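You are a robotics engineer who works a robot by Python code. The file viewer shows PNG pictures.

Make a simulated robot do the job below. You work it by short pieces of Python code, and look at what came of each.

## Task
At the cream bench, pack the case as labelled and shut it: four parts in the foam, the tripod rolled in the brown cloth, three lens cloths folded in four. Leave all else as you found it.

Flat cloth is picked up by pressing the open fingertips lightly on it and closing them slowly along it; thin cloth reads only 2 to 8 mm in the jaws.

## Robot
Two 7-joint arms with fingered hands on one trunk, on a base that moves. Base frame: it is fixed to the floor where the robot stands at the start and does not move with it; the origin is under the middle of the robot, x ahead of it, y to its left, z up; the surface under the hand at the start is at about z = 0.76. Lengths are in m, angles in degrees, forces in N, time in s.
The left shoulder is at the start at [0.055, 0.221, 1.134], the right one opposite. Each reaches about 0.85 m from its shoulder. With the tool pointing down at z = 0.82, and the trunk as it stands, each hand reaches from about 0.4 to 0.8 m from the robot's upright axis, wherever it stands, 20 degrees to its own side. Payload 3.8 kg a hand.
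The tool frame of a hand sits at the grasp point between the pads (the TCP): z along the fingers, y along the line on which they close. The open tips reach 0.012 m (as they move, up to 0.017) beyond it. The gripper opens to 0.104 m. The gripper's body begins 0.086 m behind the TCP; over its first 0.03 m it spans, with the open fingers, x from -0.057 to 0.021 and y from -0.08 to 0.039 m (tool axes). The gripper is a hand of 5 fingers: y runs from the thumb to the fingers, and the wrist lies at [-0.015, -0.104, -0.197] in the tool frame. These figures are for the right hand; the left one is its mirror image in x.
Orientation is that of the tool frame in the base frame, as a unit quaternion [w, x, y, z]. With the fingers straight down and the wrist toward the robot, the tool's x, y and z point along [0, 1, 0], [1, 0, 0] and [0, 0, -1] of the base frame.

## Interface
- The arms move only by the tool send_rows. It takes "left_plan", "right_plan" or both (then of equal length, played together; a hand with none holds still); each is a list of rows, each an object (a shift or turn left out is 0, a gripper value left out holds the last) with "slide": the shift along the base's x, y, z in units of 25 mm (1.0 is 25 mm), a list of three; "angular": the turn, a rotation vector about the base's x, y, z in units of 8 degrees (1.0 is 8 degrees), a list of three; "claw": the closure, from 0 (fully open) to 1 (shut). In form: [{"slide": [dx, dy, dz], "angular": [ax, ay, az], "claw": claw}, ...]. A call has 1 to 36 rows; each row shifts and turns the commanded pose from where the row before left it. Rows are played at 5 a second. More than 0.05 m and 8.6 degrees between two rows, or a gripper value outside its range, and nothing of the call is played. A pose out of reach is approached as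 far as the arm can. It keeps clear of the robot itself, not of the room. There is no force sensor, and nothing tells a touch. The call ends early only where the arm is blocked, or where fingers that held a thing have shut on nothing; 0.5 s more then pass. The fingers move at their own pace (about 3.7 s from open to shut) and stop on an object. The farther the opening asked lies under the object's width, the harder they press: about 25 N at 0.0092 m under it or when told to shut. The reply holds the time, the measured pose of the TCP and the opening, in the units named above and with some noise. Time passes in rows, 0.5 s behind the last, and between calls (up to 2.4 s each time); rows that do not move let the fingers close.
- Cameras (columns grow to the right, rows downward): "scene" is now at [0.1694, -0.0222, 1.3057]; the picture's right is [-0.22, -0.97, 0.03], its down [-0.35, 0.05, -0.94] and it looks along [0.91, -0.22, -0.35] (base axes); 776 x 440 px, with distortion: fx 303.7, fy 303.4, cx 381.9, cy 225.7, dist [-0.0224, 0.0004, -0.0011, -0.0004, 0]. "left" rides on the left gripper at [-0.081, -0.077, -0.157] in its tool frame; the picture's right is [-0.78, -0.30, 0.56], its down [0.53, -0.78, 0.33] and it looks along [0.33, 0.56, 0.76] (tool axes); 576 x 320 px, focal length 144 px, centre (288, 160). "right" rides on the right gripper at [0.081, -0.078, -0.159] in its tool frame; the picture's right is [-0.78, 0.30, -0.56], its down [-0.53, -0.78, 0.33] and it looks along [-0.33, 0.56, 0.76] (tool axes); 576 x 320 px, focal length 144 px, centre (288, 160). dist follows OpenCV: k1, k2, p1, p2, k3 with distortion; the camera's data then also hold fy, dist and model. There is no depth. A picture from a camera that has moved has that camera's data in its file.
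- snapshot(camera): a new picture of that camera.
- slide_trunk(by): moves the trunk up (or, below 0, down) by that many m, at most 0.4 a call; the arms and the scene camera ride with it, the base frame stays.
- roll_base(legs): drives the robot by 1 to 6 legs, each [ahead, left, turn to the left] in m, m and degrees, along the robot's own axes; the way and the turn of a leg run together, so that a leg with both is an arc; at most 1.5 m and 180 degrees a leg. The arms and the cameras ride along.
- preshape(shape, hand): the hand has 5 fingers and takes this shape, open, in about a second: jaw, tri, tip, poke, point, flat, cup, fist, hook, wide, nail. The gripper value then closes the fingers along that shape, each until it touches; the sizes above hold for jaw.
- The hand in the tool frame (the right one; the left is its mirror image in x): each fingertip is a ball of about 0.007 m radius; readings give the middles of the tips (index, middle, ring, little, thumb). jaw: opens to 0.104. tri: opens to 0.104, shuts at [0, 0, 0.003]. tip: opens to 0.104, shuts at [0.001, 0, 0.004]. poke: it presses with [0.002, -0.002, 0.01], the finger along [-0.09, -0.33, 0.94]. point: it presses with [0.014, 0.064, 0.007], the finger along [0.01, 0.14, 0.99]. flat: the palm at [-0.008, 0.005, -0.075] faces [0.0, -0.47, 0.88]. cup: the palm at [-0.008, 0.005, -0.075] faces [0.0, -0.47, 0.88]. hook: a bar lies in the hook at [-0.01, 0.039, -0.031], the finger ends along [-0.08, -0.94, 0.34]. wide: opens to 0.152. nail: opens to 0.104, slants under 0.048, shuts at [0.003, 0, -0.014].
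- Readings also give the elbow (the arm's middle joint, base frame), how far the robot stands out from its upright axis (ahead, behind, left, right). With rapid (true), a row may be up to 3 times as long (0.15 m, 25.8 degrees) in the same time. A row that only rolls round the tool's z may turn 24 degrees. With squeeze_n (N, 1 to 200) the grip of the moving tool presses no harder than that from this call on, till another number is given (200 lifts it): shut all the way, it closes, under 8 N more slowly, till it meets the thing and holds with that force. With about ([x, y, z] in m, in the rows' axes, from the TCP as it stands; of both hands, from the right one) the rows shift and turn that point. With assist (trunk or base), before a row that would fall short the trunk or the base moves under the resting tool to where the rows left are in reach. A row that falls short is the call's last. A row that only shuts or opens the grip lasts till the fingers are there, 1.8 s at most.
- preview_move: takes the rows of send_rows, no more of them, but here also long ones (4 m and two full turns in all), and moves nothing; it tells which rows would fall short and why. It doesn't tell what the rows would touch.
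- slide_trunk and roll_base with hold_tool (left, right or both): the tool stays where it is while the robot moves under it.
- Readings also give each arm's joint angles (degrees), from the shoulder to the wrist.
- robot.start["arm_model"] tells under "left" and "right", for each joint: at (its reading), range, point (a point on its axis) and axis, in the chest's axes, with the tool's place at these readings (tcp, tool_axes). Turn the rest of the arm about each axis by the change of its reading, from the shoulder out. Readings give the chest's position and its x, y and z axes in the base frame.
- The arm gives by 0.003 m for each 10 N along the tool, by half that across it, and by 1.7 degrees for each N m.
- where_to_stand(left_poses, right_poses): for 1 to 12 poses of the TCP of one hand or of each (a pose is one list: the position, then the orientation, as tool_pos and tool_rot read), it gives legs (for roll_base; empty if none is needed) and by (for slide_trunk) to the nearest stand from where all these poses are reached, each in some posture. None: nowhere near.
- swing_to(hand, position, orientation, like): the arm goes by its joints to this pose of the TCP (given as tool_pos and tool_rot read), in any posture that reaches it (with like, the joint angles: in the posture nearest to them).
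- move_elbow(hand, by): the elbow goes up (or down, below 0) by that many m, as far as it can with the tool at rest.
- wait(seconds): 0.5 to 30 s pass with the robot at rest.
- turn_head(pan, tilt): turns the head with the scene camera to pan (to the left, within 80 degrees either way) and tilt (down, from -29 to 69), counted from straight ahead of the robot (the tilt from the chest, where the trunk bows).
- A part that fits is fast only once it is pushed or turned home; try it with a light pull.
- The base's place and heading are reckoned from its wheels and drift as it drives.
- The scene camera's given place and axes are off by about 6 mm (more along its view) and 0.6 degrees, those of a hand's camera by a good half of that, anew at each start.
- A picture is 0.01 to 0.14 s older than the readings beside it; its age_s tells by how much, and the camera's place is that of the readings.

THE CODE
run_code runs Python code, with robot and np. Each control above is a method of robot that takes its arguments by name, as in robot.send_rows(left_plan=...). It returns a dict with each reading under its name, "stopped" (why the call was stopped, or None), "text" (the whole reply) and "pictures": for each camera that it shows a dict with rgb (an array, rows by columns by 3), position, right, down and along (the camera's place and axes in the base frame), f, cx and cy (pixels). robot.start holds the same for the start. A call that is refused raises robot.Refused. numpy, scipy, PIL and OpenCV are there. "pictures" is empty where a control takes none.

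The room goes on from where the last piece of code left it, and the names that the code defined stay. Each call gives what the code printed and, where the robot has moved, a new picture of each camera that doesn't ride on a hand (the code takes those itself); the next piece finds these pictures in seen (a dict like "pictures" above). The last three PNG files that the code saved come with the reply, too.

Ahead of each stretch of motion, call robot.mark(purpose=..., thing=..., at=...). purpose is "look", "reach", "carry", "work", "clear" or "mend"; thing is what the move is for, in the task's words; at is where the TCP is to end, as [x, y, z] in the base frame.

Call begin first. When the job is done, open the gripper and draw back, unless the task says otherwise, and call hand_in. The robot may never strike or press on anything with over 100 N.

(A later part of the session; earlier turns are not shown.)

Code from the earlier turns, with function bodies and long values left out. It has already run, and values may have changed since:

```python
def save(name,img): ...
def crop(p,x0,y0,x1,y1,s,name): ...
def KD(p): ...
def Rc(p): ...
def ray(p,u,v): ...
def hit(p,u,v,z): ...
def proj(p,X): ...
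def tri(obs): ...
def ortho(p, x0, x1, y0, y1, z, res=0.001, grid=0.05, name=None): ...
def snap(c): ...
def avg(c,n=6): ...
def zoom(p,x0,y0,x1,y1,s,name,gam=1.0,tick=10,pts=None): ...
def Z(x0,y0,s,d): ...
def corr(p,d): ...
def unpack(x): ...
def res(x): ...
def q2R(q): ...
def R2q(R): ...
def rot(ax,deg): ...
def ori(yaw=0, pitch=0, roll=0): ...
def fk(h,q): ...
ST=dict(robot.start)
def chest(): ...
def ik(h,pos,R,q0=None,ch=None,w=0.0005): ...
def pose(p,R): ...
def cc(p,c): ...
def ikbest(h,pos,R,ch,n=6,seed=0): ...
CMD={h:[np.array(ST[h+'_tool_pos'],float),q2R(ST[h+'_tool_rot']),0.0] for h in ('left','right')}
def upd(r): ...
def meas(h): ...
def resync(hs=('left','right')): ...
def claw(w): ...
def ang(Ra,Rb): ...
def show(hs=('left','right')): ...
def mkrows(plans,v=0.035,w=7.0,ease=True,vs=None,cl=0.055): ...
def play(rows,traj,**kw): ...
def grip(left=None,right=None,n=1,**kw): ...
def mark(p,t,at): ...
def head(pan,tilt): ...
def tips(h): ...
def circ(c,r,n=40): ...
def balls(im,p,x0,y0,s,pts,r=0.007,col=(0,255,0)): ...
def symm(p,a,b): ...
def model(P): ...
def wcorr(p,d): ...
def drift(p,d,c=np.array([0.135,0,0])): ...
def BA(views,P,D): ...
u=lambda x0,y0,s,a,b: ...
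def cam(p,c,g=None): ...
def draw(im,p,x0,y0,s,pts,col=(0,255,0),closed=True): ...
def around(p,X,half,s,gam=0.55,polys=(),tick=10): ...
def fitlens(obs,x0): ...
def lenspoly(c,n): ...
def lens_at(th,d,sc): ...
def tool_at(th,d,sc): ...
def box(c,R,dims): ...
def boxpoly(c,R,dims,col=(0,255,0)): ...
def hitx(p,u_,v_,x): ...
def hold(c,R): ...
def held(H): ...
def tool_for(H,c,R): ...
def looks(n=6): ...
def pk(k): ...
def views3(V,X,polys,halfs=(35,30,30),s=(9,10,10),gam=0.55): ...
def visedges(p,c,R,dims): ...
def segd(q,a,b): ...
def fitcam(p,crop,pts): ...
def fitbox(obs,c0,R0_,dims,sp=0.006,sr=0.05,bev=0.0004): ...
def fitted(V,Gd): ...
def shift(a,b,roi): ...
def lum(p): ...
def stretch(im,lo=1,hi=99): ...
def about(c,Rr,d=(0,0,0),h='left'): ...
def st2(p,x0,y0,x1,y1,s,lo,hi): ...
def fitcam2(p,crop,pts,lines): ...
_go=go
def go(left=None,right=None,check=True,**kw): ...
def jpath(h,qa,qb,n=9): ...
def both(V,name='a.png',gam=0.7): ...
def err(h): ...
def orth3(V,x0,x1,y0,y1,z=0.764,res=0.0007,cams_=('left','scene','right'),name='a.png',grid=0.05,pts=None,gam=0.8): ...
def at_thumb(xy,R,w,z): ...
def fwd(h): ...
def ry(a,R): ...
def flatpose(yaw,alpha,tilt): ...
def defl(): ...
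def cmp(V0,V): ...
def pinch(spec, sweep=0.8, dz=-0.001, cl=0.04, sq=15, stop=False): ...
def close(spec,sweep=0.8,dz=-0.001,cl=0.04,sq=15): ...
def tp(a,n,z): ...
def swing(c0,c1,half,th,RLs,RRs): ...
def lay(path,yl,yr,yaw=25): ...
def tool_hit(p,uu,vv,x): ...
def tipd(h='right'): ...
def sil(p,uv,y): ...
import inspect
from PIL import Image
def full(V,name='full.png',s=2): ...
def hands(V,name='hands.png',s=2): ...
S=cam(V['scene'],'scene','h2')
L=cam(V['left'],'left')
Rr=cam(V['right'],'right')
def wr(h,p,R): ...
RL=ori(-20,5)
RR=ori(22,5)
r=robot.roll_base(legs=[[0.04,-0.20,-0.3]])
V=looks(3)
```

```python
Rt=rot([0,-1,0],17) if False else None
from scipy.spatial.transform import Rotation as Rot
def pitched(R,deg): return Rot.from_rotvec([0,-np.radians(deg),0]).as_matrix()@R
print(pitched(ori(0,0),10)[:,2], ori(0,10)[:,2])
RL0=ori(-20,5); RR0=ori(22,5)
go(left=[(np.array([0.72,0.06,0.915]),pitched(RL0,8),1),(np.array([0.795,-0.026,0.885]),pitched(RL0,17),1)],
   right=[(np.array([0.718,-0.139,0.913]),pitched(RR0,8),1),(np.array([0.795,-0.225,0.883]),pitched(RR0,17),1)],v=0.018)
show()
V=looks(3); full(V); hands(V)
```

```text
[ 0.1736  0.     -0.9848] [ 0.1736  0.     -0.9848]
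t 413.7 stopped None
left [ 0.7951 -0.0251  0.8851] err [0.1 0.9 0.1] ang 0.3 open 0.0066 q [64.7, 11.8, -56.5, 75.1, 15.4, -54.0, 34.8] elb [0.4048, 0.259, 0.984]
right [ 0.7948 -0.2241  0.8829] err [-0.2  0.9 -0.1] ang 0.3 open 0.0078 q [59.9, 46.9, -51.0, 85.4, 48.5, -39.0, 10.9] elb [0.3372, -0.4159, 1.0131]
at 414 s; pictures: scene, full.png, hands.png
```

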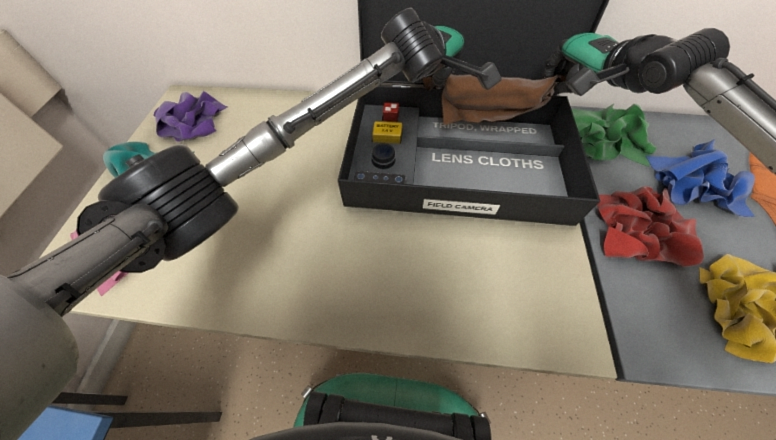

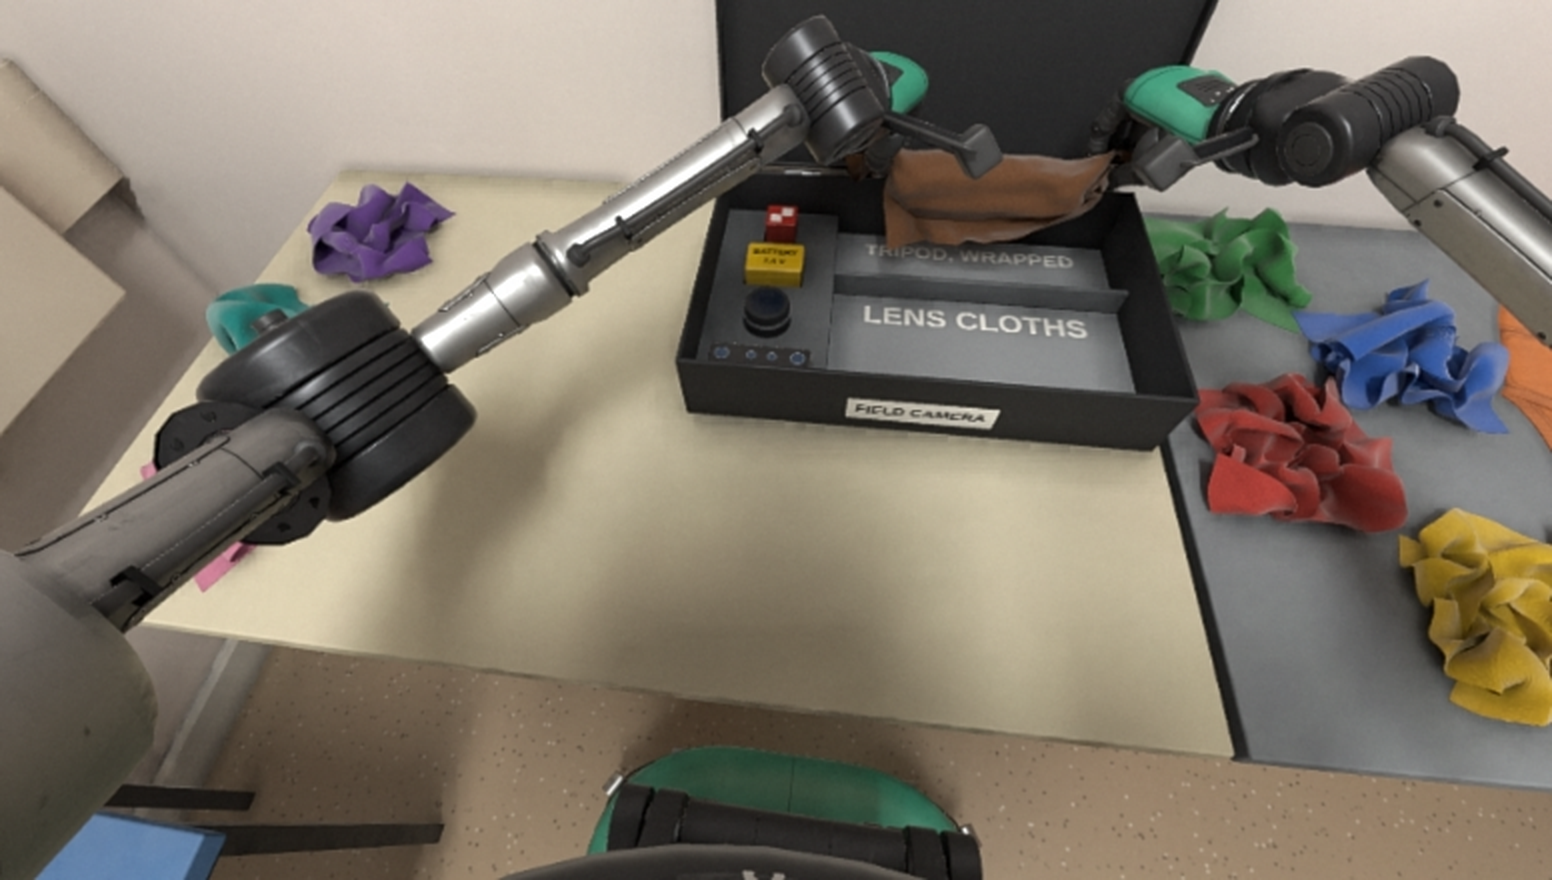

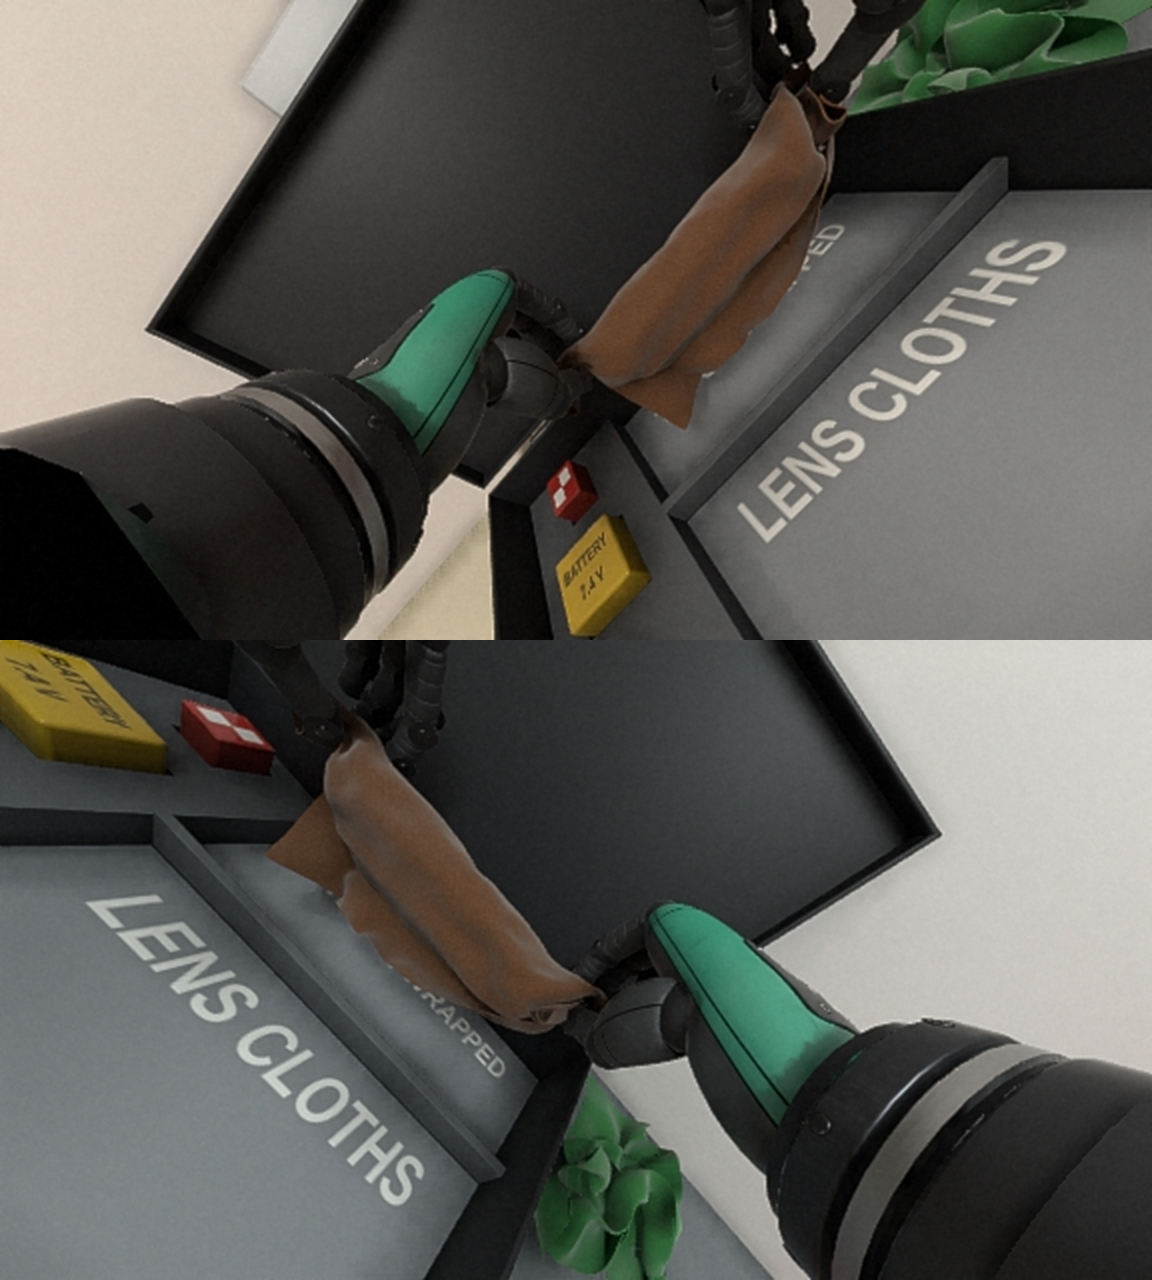

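```python
S=cam(V['scene'],'scene','h2'); L=cam(V['left'],'left'); Rr=cam(V['right'],'right')
print('tail corner',tri([(S,886/2,241/2),(L,685/2,429/2),(Rr,266/2,216/2)]))
print('tail mid',tri([(S,921/2,240/2),(L,700/2,373/2),(Rr,338/2,262/2)]))
print('div L top',tri([(L,664/2,503/2),(Rr,160/2,175/2)]))
print('div R top',tri([(L,1003/2,158/2),(Rr,497/2,537/2)]))
print('floor R back',hit(Rr,537/2,441/2,0.769),'floor L back', hit(L,628/2,423/2,0.769))
```

```text
tail corner (array([ 0.7528, -0.0382,  0.8231]), [array([1.4, 2.8]), array([-0.9,  1.1]), array([ 3.6, -3.4])])
tail mid (array([ 0.7726, -0.0731,  0.8171]), [array([0.9, 0.5]), array([2. , 3.1]), array([ 4.1, -2.4])])
div L top (array([0.7361, 0.0063, 0.8018]), [array([2.6, 2.9]), array([ 5.2, -1.3])])
div R top (array([ 0.7368, -0.2734,  0.8051]), [array([6.4, 0.8]), array([ 2.6, -3.8])])
floor R back [ 0.8335 -0.2771  0.769 ] floor L back [0.8359 0.0084 0.769 ]
at 414 s; pictures: none, as the robot has not moved
```

```python
mark('carry','tripod rolled in the brown cloth',[0.778,-0.024,0.803])
go(left=[(np.array([0.793,-0.024,0.842]),pitched(RL0,17),1),(np.array([0.778,-0.024,0.806]),pitched(RL0,4),1)],
   right=[(np.array([0.793,-0.223,0.840]),pitched(RR0,17),1),(np.array([0.776,-0.222,0.804]),pitched(RR0,4),1)],v=0.009,w=3)
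show()
V=looks(3); full(V); hands(V)
```

```text
t 416.5 stopped None
left [ 0.7775 -0.0236  0.8055] err [-0.5  0.4 -0.5] ang 0.1 open 0.0066 q [64.0, 8.6, -57.9, 64.4, 25.9, -54.0, 29.6] elb [0.4038, 0.2433, 0.979]
right [ 0.7754 -0.222   0.8035] err [-0.6  0.  -0.5] ang 0.1 open 0.0078 q [60.5, 42.8, -55.7, 76.4, 56.7, -43.5, 5.6] elb [0.3479, -0.399, 1.0031]
at 417 s; pictures: scene, full.png, hands.png
```

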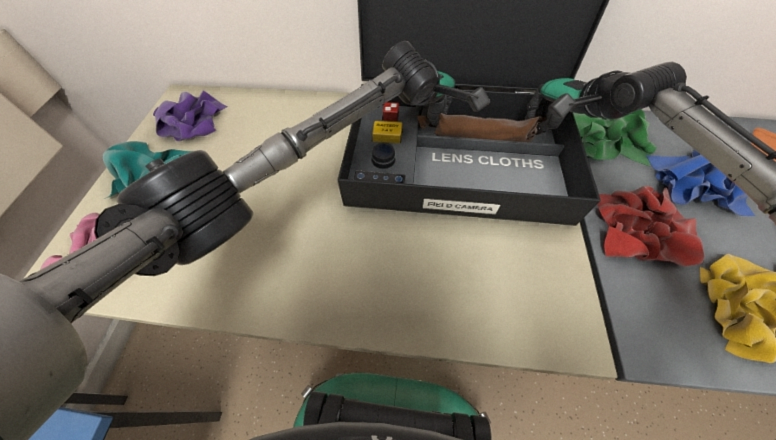

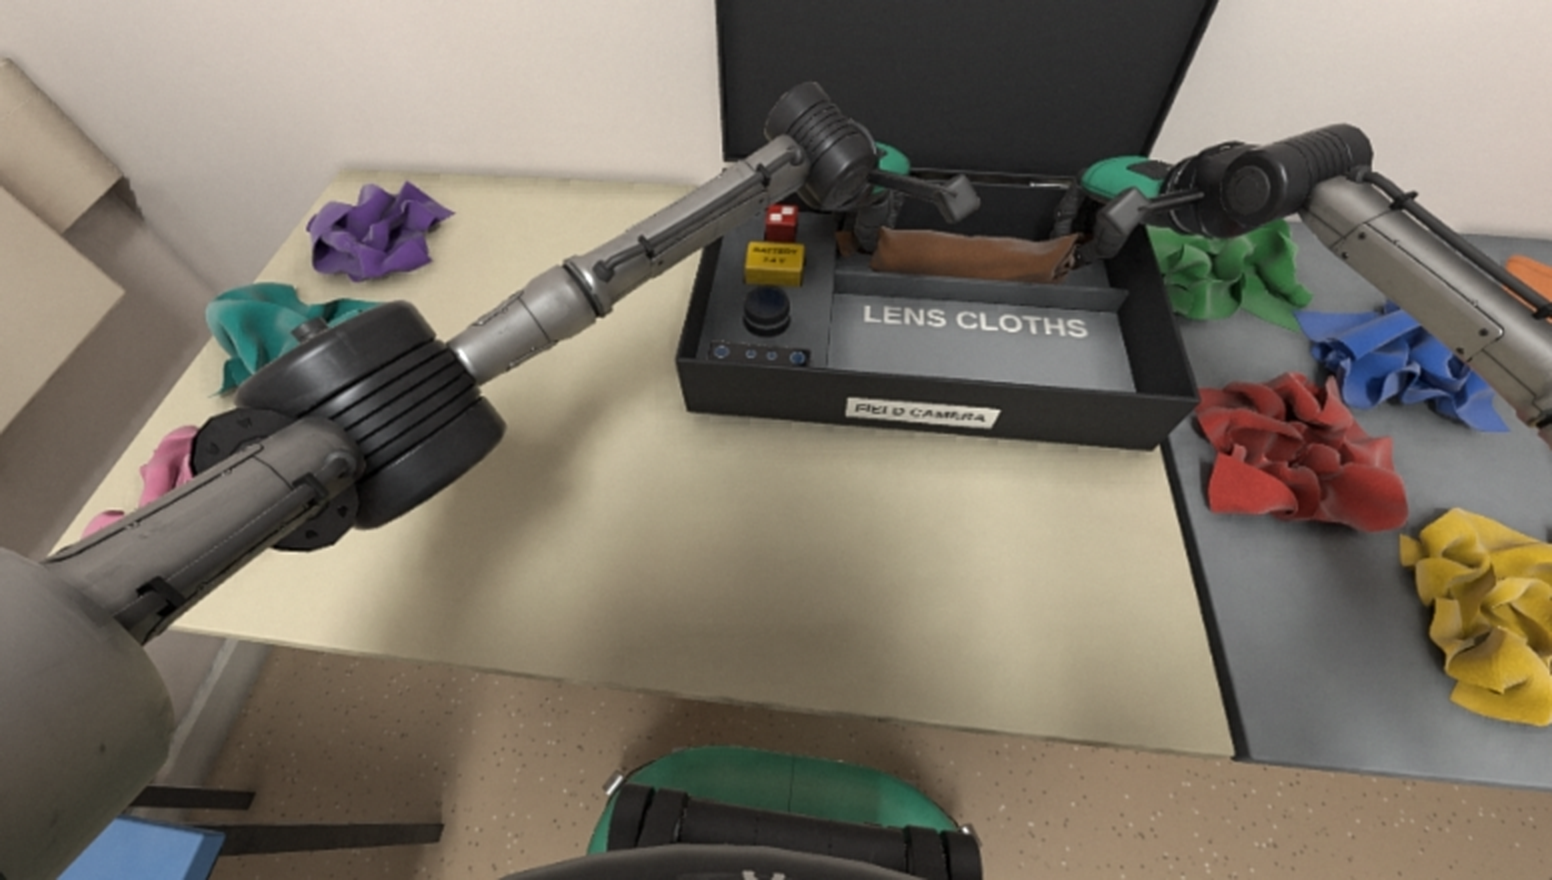

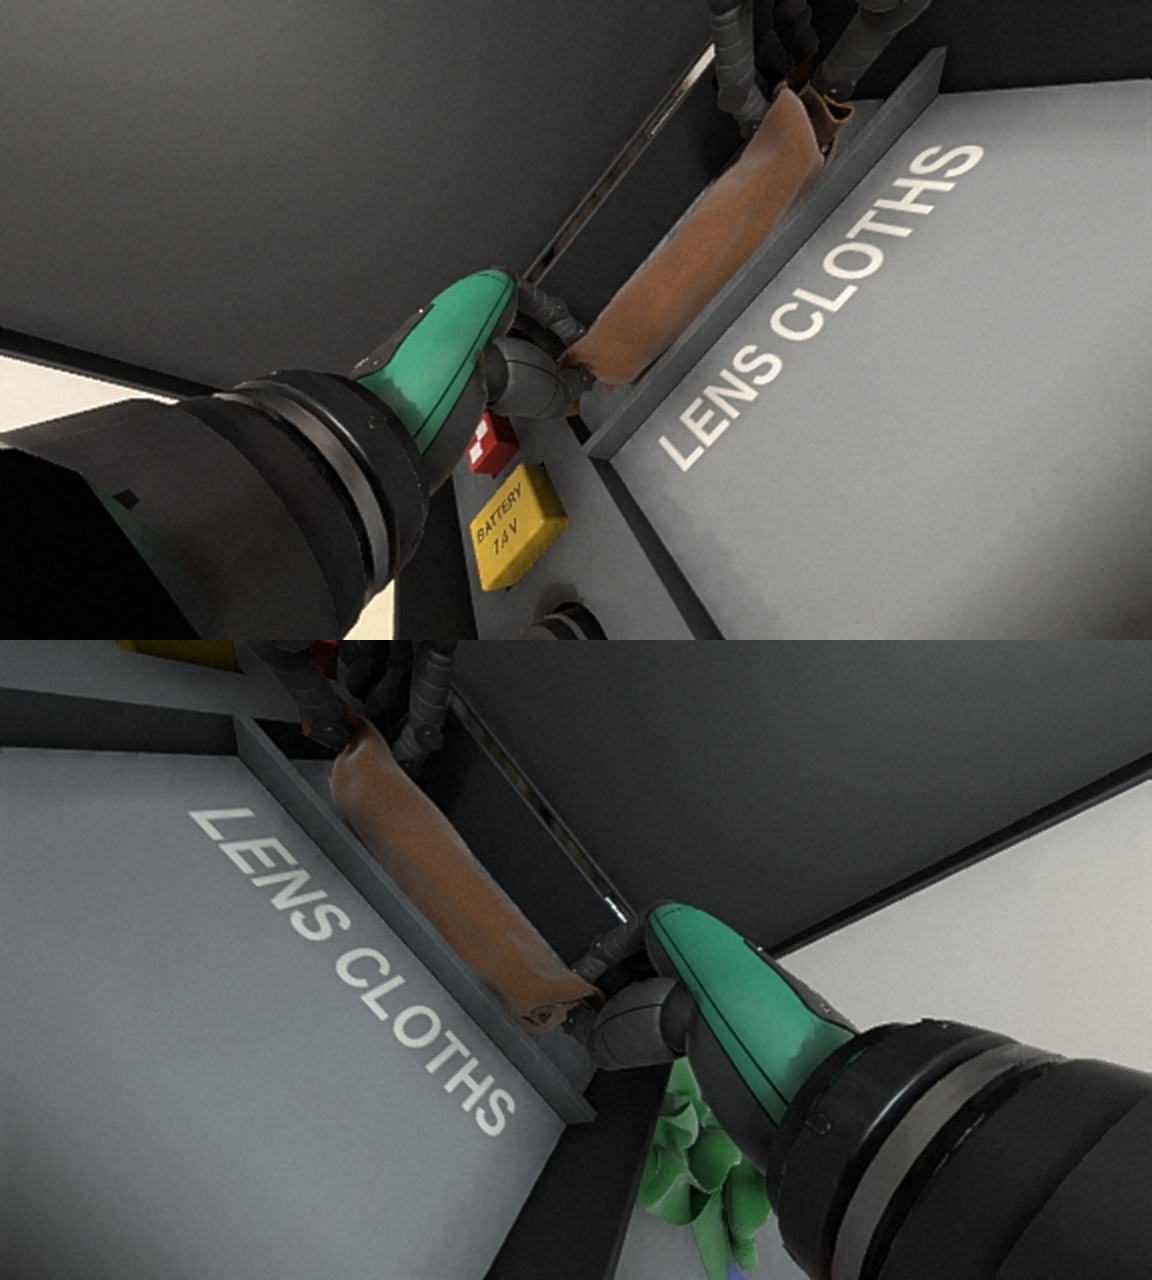

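```python
RL=pitched(RL0,2); RR=pitched(RR0,2)
pl=np.array([0.780,-0.027,0.793]); pr=np.array([0.778,-0.222,0.791])
go(left=[(pl,RL,1)],right=[(pr,RR,1)],v=0.007,w=3)
show()
mark('clear','tripod rolled in the brown cloth',[0.765,-0.02,0.87])
c=claw(0.024)
go(left=[(pl+[0,0,0.002],RL,c),(pl+[-0.002,0,0.03],RL,c),(pl+[-0.02,0.005,0.075],RL,c)],right=[(pr+[0,0,0.002],RR,c),(pr+[-0.002,0,0.03],RR,c),(pr+[-0.02,0.005,0.075],RR,c)],v=0.012,cl=0.05)
show()
V=looks(3); full(V); hands(V)
```

```text
t 417.5 stopped None
left [ 0.7803 -0.0265  0.7931] err [0.3 0.5 0.1] ang 0.1 open 0.0066 q [64.4, 6.6, -57.8, 59.9, 27.7, -52.8, 27.8] elb [0.4049, 0.2329, 0.9812]
right [ 0.7775 -0.2217  0.7916] err [-0.5  0.3  0.6] ang 0.2 open 0.0078 q [61.1, 40.7, -56.1, 72.6, 58.6, -44.3, 3.2] elb [0.3551, -0.3901, 1.001]
t 421.1 stopped None
left [ 0.7603 -0.0211  0.8673] err [ 0.3  0.9 -0.7] ang 0.2 open 0.0242 q [67.3, 12.0, -56.3, 74.4, 30.4, -64.6, 30.4] elb [0.411, 0.2609, 0.994]
right [ 0.7576 -0.2164  0.8663] err [-0.4  0.6  0.3] ang 0.2 open 0.0242 q [64.0, 46.4, -53.2, 85.1, 58.3, -53.8, 9.5] elb [0.3459, -0.4129, 1.0219]
at 421 s; pictures: scene, full.png, hands.png
```

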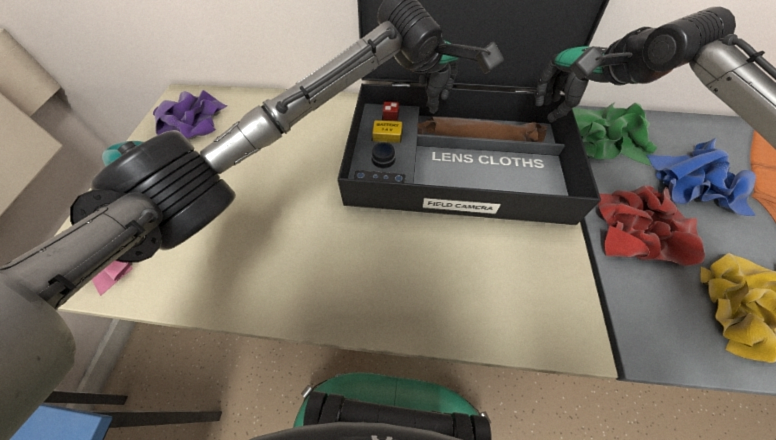

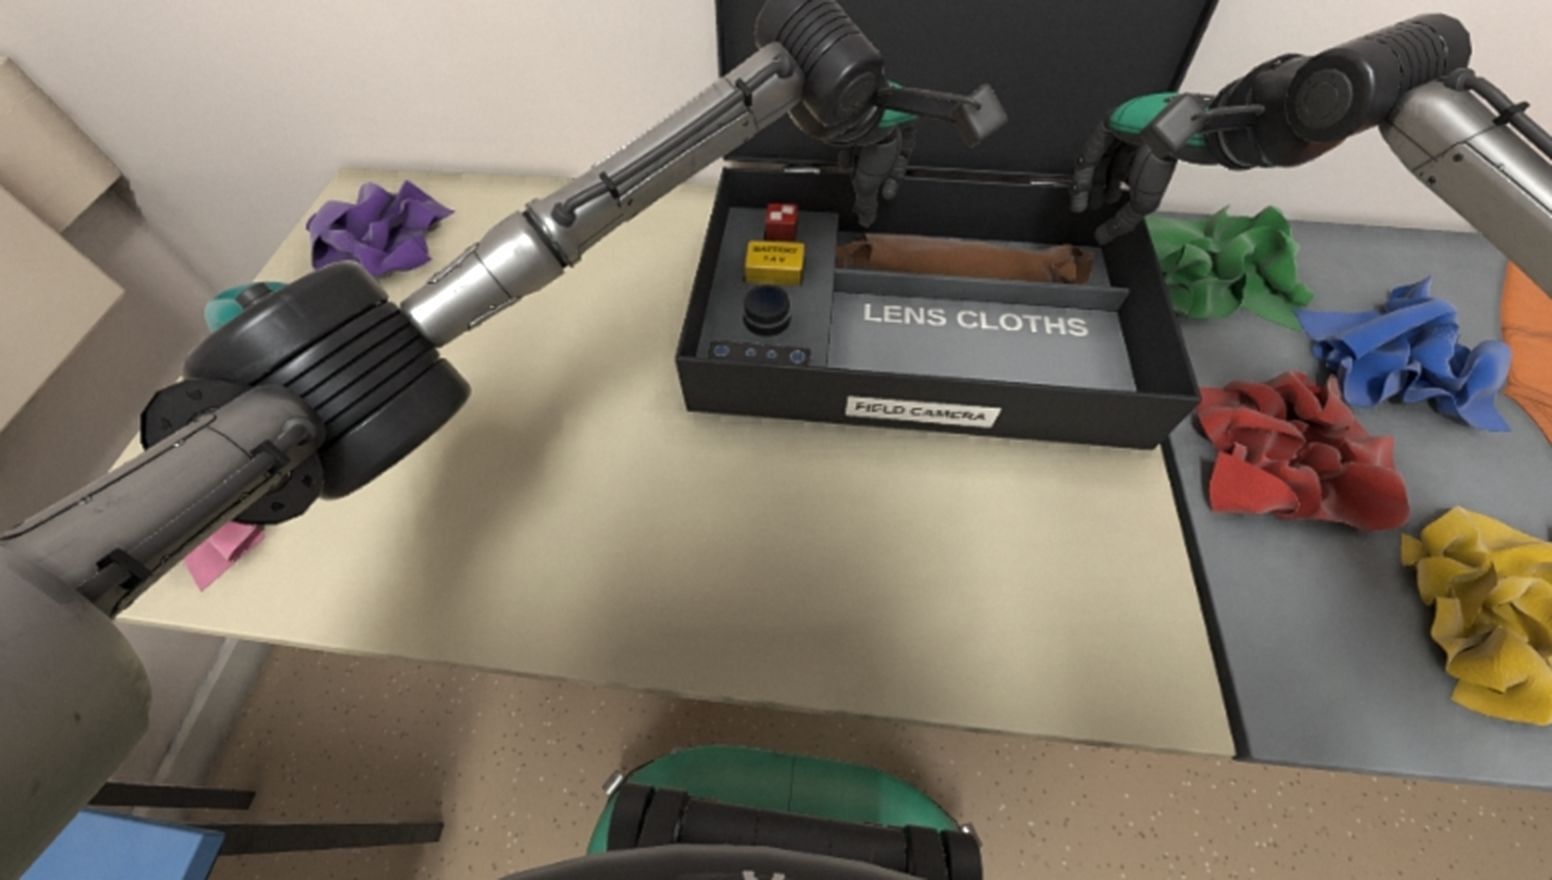

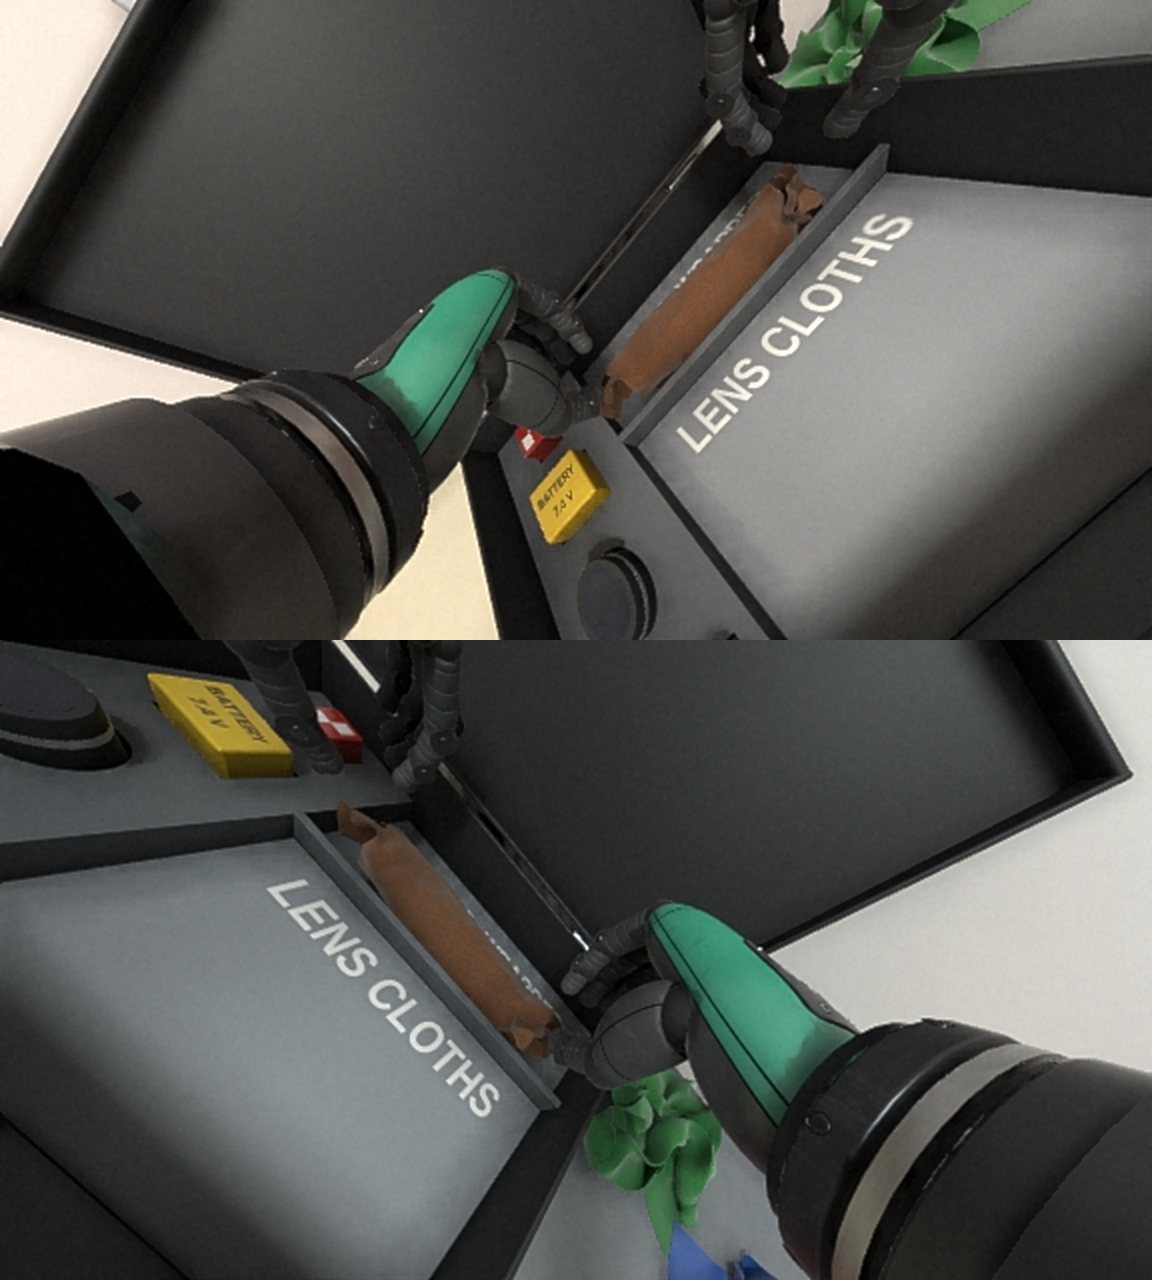

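```python
mark('reach','lens cloth (pink)',[0.56,0.42,0.90])
c=claw(0.036)
go(left=[(np.array([0.70,0.06,0.91]),ori(-20,10),c),(np.array([0.60,0.21,0.91]),ori(-5,10),c)],right=[(np.array([0.71,-0.17,0.91]),ori(22,10),c),(np.array([0.62,-0.05,0.92]),ori(25,20),c)],v=0.035)
V1=looks(4)
r=robot.roll_base(legs=[[-0.04,0.20,0]]); upd(r); resync(); CMD['left'][2]=c; CMD['right'][2]=c
print(r['robot x, y, heading'], r['trunk travel left (down, up)']); show()
V=looks(6); full(V); hands(V)
```

```text
[0.0557, 0.196, 0.3] [-0.212, 0.244]
t 425.7 stopped None
left [0.558  0.4086 0.9097] err [0. 0. 0.] ang 0.0 open 0.0355 q [40.2, 64.5, -36.1, 131.1, 36.7, -70.4, 50.5] elb [0.207, 0.6768, 1.024]
right [0.5778 0.1489 0.9205] err [0. 0. 0.] ang 0.0 open 0.0363 q [55.4, 47.2, -55.9, 125.8, 27.3, -62.7, 46.5] elb [0.2839, -0.2191, 0.9948]
at 426 s; pictures: scene, full.png, hands.png
```

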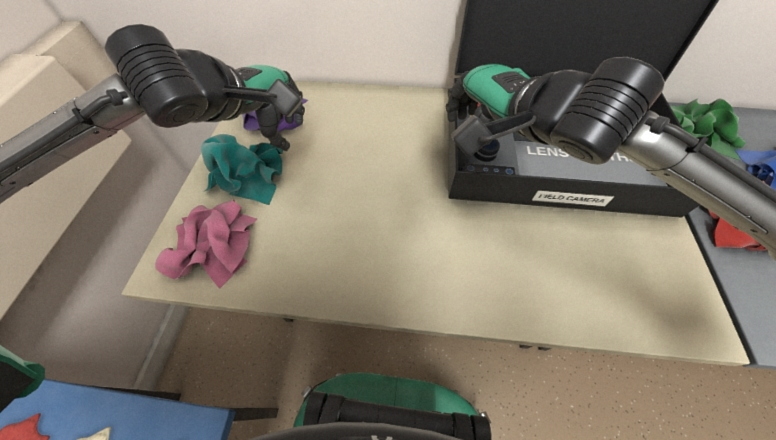

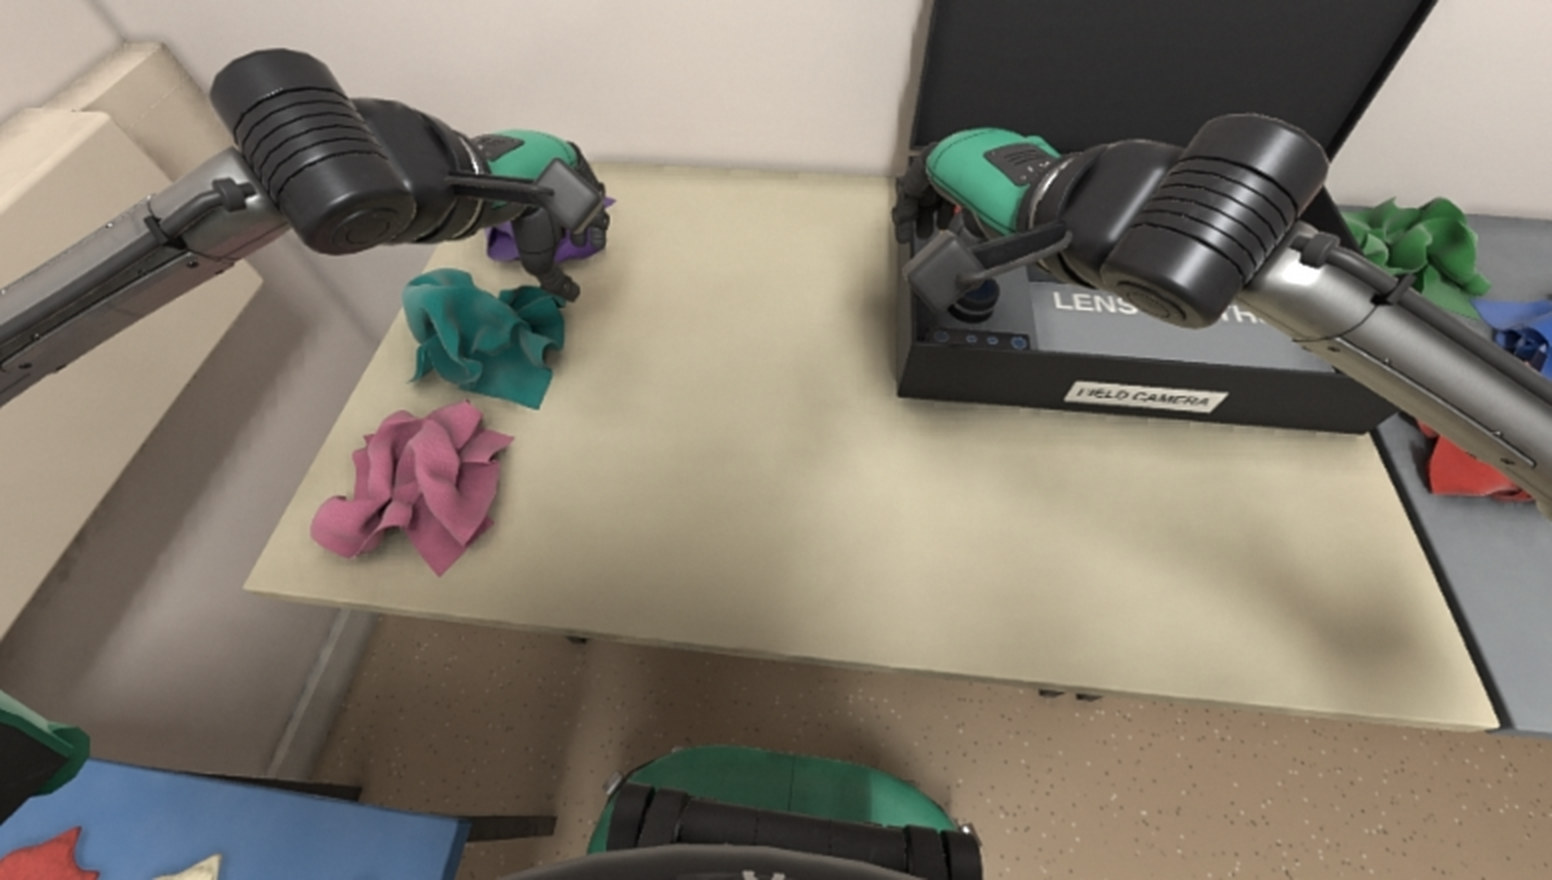

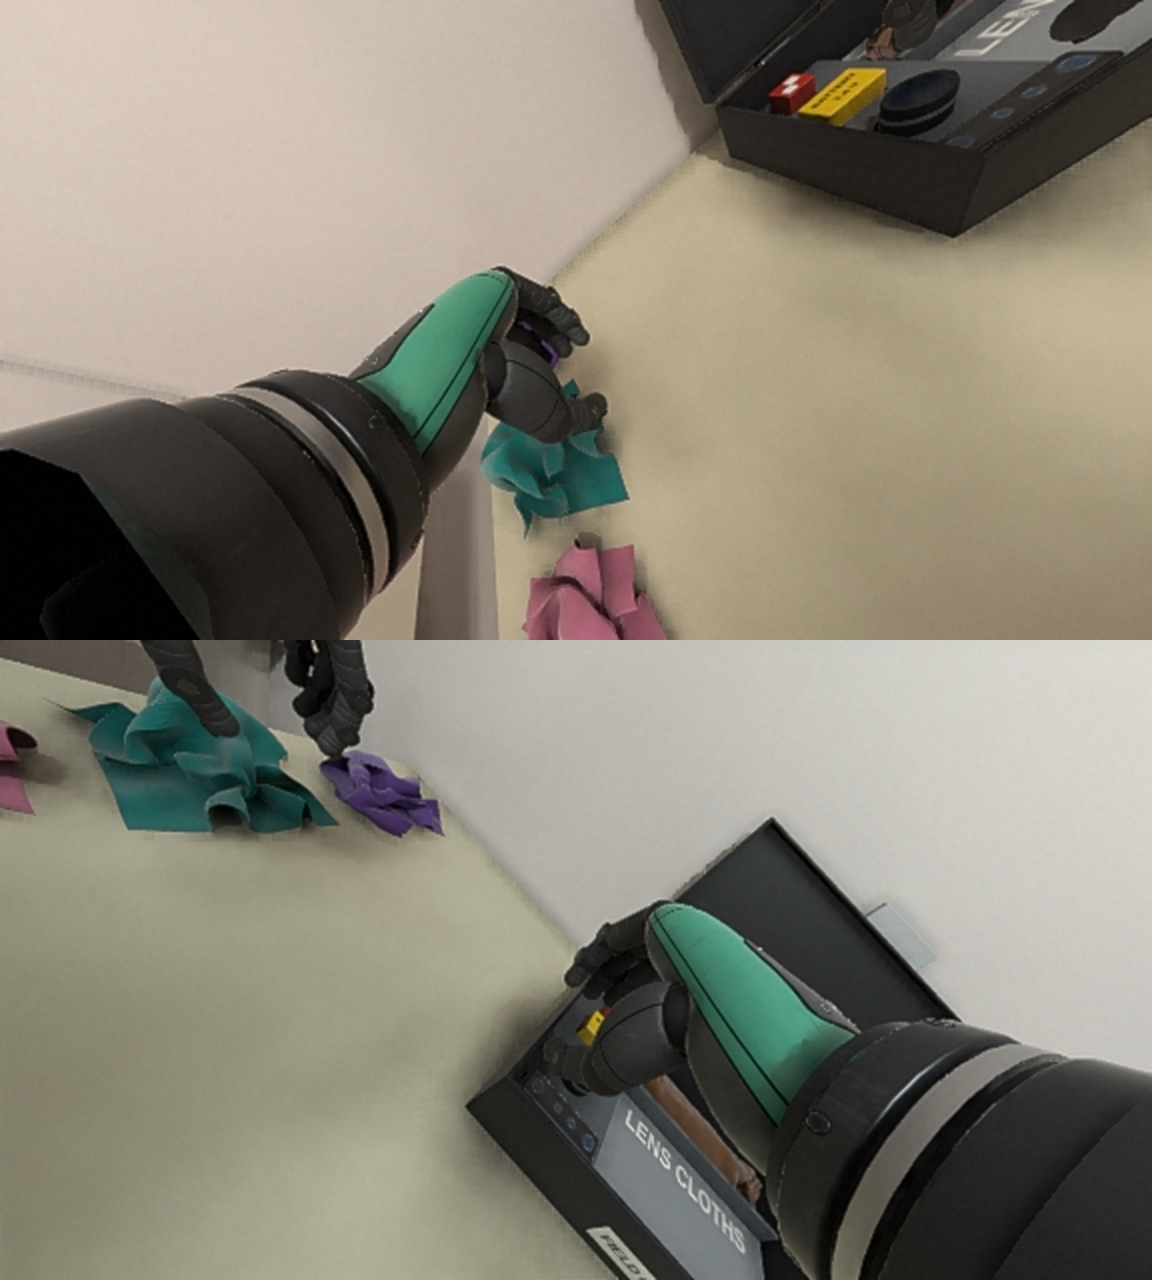

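```python
def mosaic(items,name,W=None):
    ims=[]
    for (p,x0,y0,x1,y1,s) in items:
        zoom(p,x0,y0,x1,y1,s,'_t.png',0.75,10); ims.append(Image.open('_t.png').copy())
    w=sum(i.width for i in ims); h=max(i.height for i in ims)
    im=Image.new('RGB',(w,h)); x=0
    for i in ims: im.paste(i,(x,0)); x+=i.width
    import os; os.remove('_t.png'); im.save(name)
mosaic([(V['scene'],145,120,300,295,6),(V1['scene'],30,80,235,300,4)],'a.png')
mosaic([(V['left'],230,180,340,320,6),(V['right'],0,10,230,110,5)],'b.png')
```

```text
at 426 s; pictures: a.png, b.png
```

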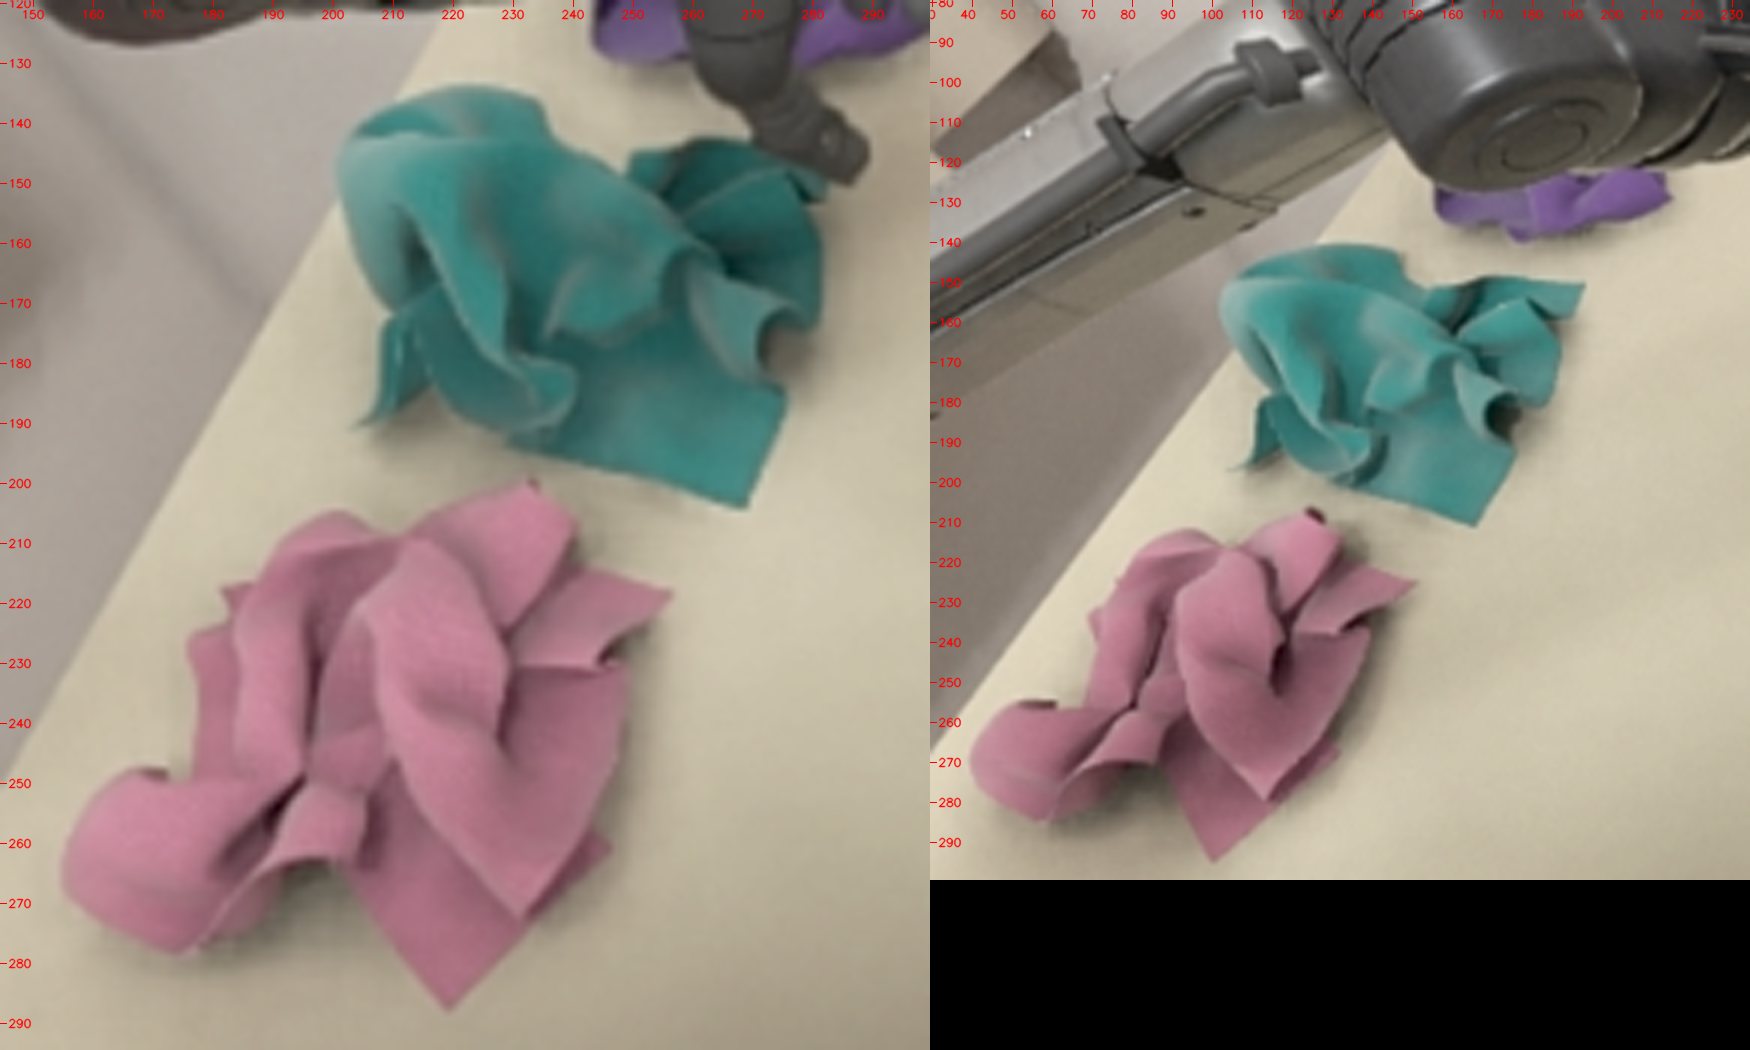

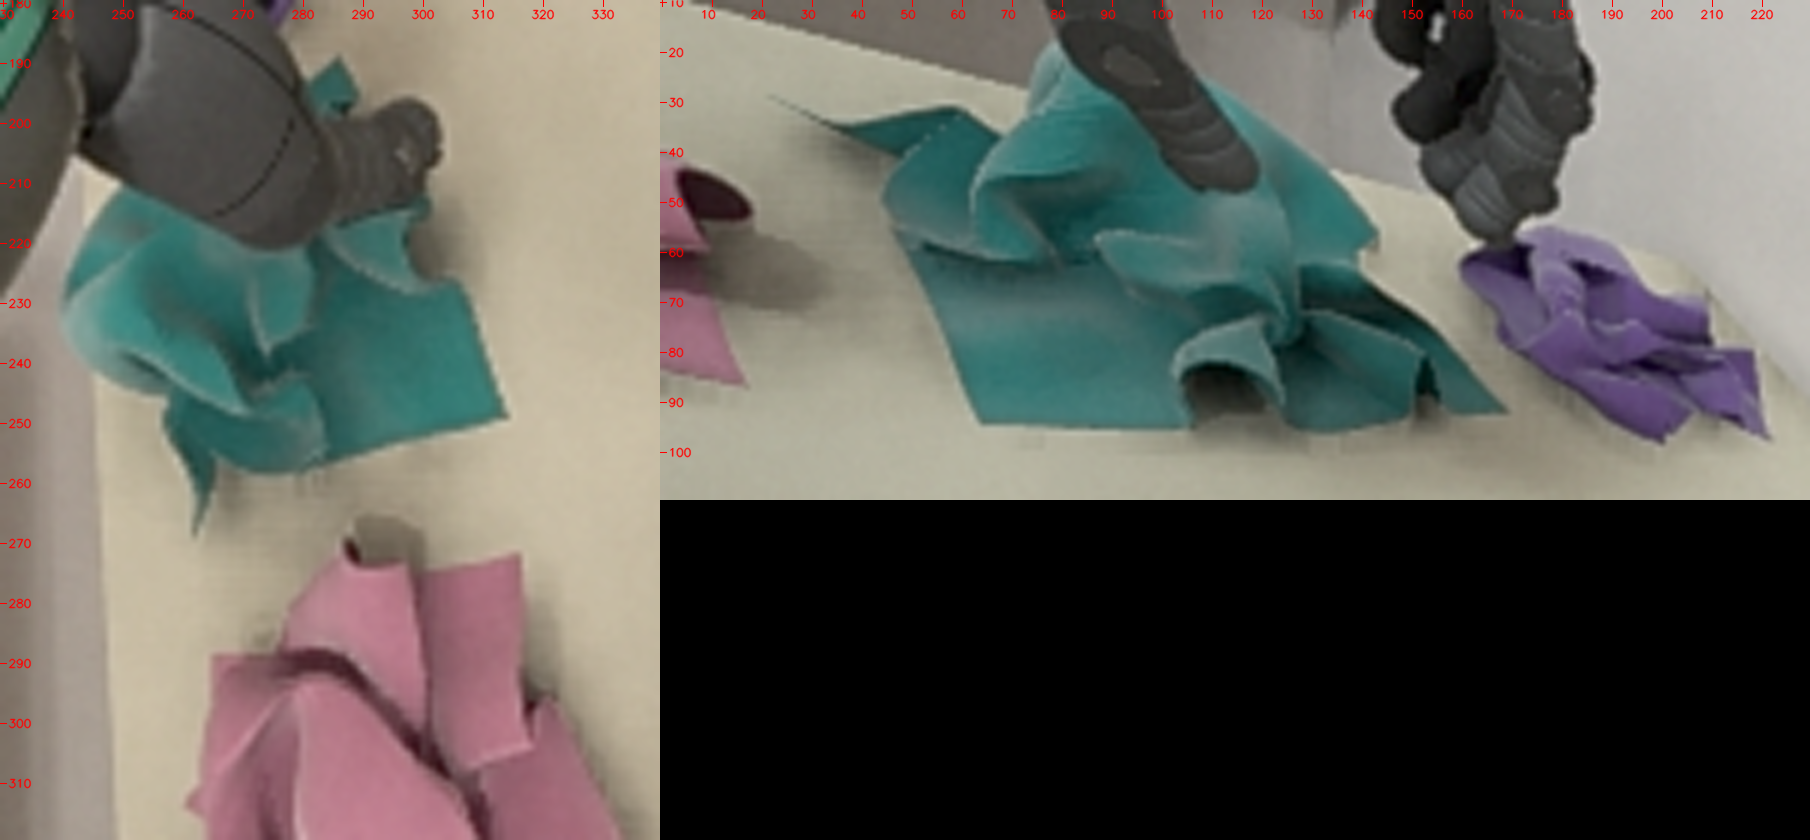

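```python
def cams(V): return cam(V['scene'],'scene','h2'),cam(V['left'],'left'),cam(V['right'],'right')
S,L,Rr=cams(V); S1,L1,R1=cams(V1)
def T(name,*obs):
    p,e=tri(list(obs)); print(name,p.round(4),[np.round(x,1).tolist() for x in e]); return p
tA=T('tealA',(S,269,204),(S1,166,211),(L,314.3,249.3),(Rr,64,94.5))
tB=T('tealB',(S1,193,150.5),(L,286,189),(Rr,169.5,92))
tC=T('tealC',(S,203.5,191.5),(S1,103.5,197),(L,261.5,270),(Rr,21,28.5))
T('arch1 near',(S,275.5,185),(L,307,227),(Rr,105,95.5))
T('arch1 top',(S,274,171),(L,297.5,218),(Rr,113,82.5))
T('arch1 far',(S,281,175),(L,301,214),(Rr,127,95))
T('arch2 top',(S1,179,154),(Rr,152.5,82))
pA=T('pinkA',(S,256.7,218.3),(S1,151.5,225),(L,316,271.5),(Rr,17.5,87))
pB=T('pinkB',(S,219.3,288),(S1,100.5,295))
print(hit(S,269,204,0.763),hit(L,314.3,249.3,0.763),hit(Rr,64,94.5,0.763))
print(hit(S1,193,150.5,0.763),hit(L,286,189,0.763),hit(Rr,169.5,92,0.763))
orth3(V,0.33,0.75,0.42,0.70,z=0.764,res=0.0006,name='a.png')
```

```text
tealA [0.5111 0.4768 0.7675] [[0.6, -0.0], [-2.0, 0.8], [0.3, -0.2], [2.8, 0.5]]
tealB [0.6704 0.4982 0.7664] [[-1.4, 0.6], [0.2, -0.3], [1.1, 0.5]]
tealC [0.5197 0.6087 0.7779] [[0.9, -0.8], [-1.9, 1.5], [0.0, -0.1], [2.4, 0.9]]
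arch1 near [0.5515 0.475  0.7724] [[0.7, 0.9], [-0.3, 0.4], [1.0, -0.8]]
arch1 top [0.5623 0.4728 0.8025] [[0.1, 0.5], [0.5, 1.2], [2.3, -0.7]]
arch1 far [0.581  0.4761 0.7723] [[-0.7, -0.5], [0.8, 0.6], [1.0, 0.1]]
arch2 top [0.6087 0.461  0.8209] [[0.3, 1.2], [0.8, -0.8]]
pinkA [0.479  0.49   0.7656] [[0.9, -0.4], [-1.8, 0.9], [0.1, 0.5], [3.5, 0.9]]
pinkB [0.3435 0.5132 0.7551] [[0.0, -0.8], [-0.1, 0.8]]
[0.5138 0.4804 0.763 ] [0.5122 0.4797 0.763 ] [0.5102 0.4829 0.763 ]
[0.6756 0.4995 0.763 ] [0.6727 0.5008 0.763 ] [0.6717 0.5037 0.763 ]
at 426 s; pictures: a.png
```

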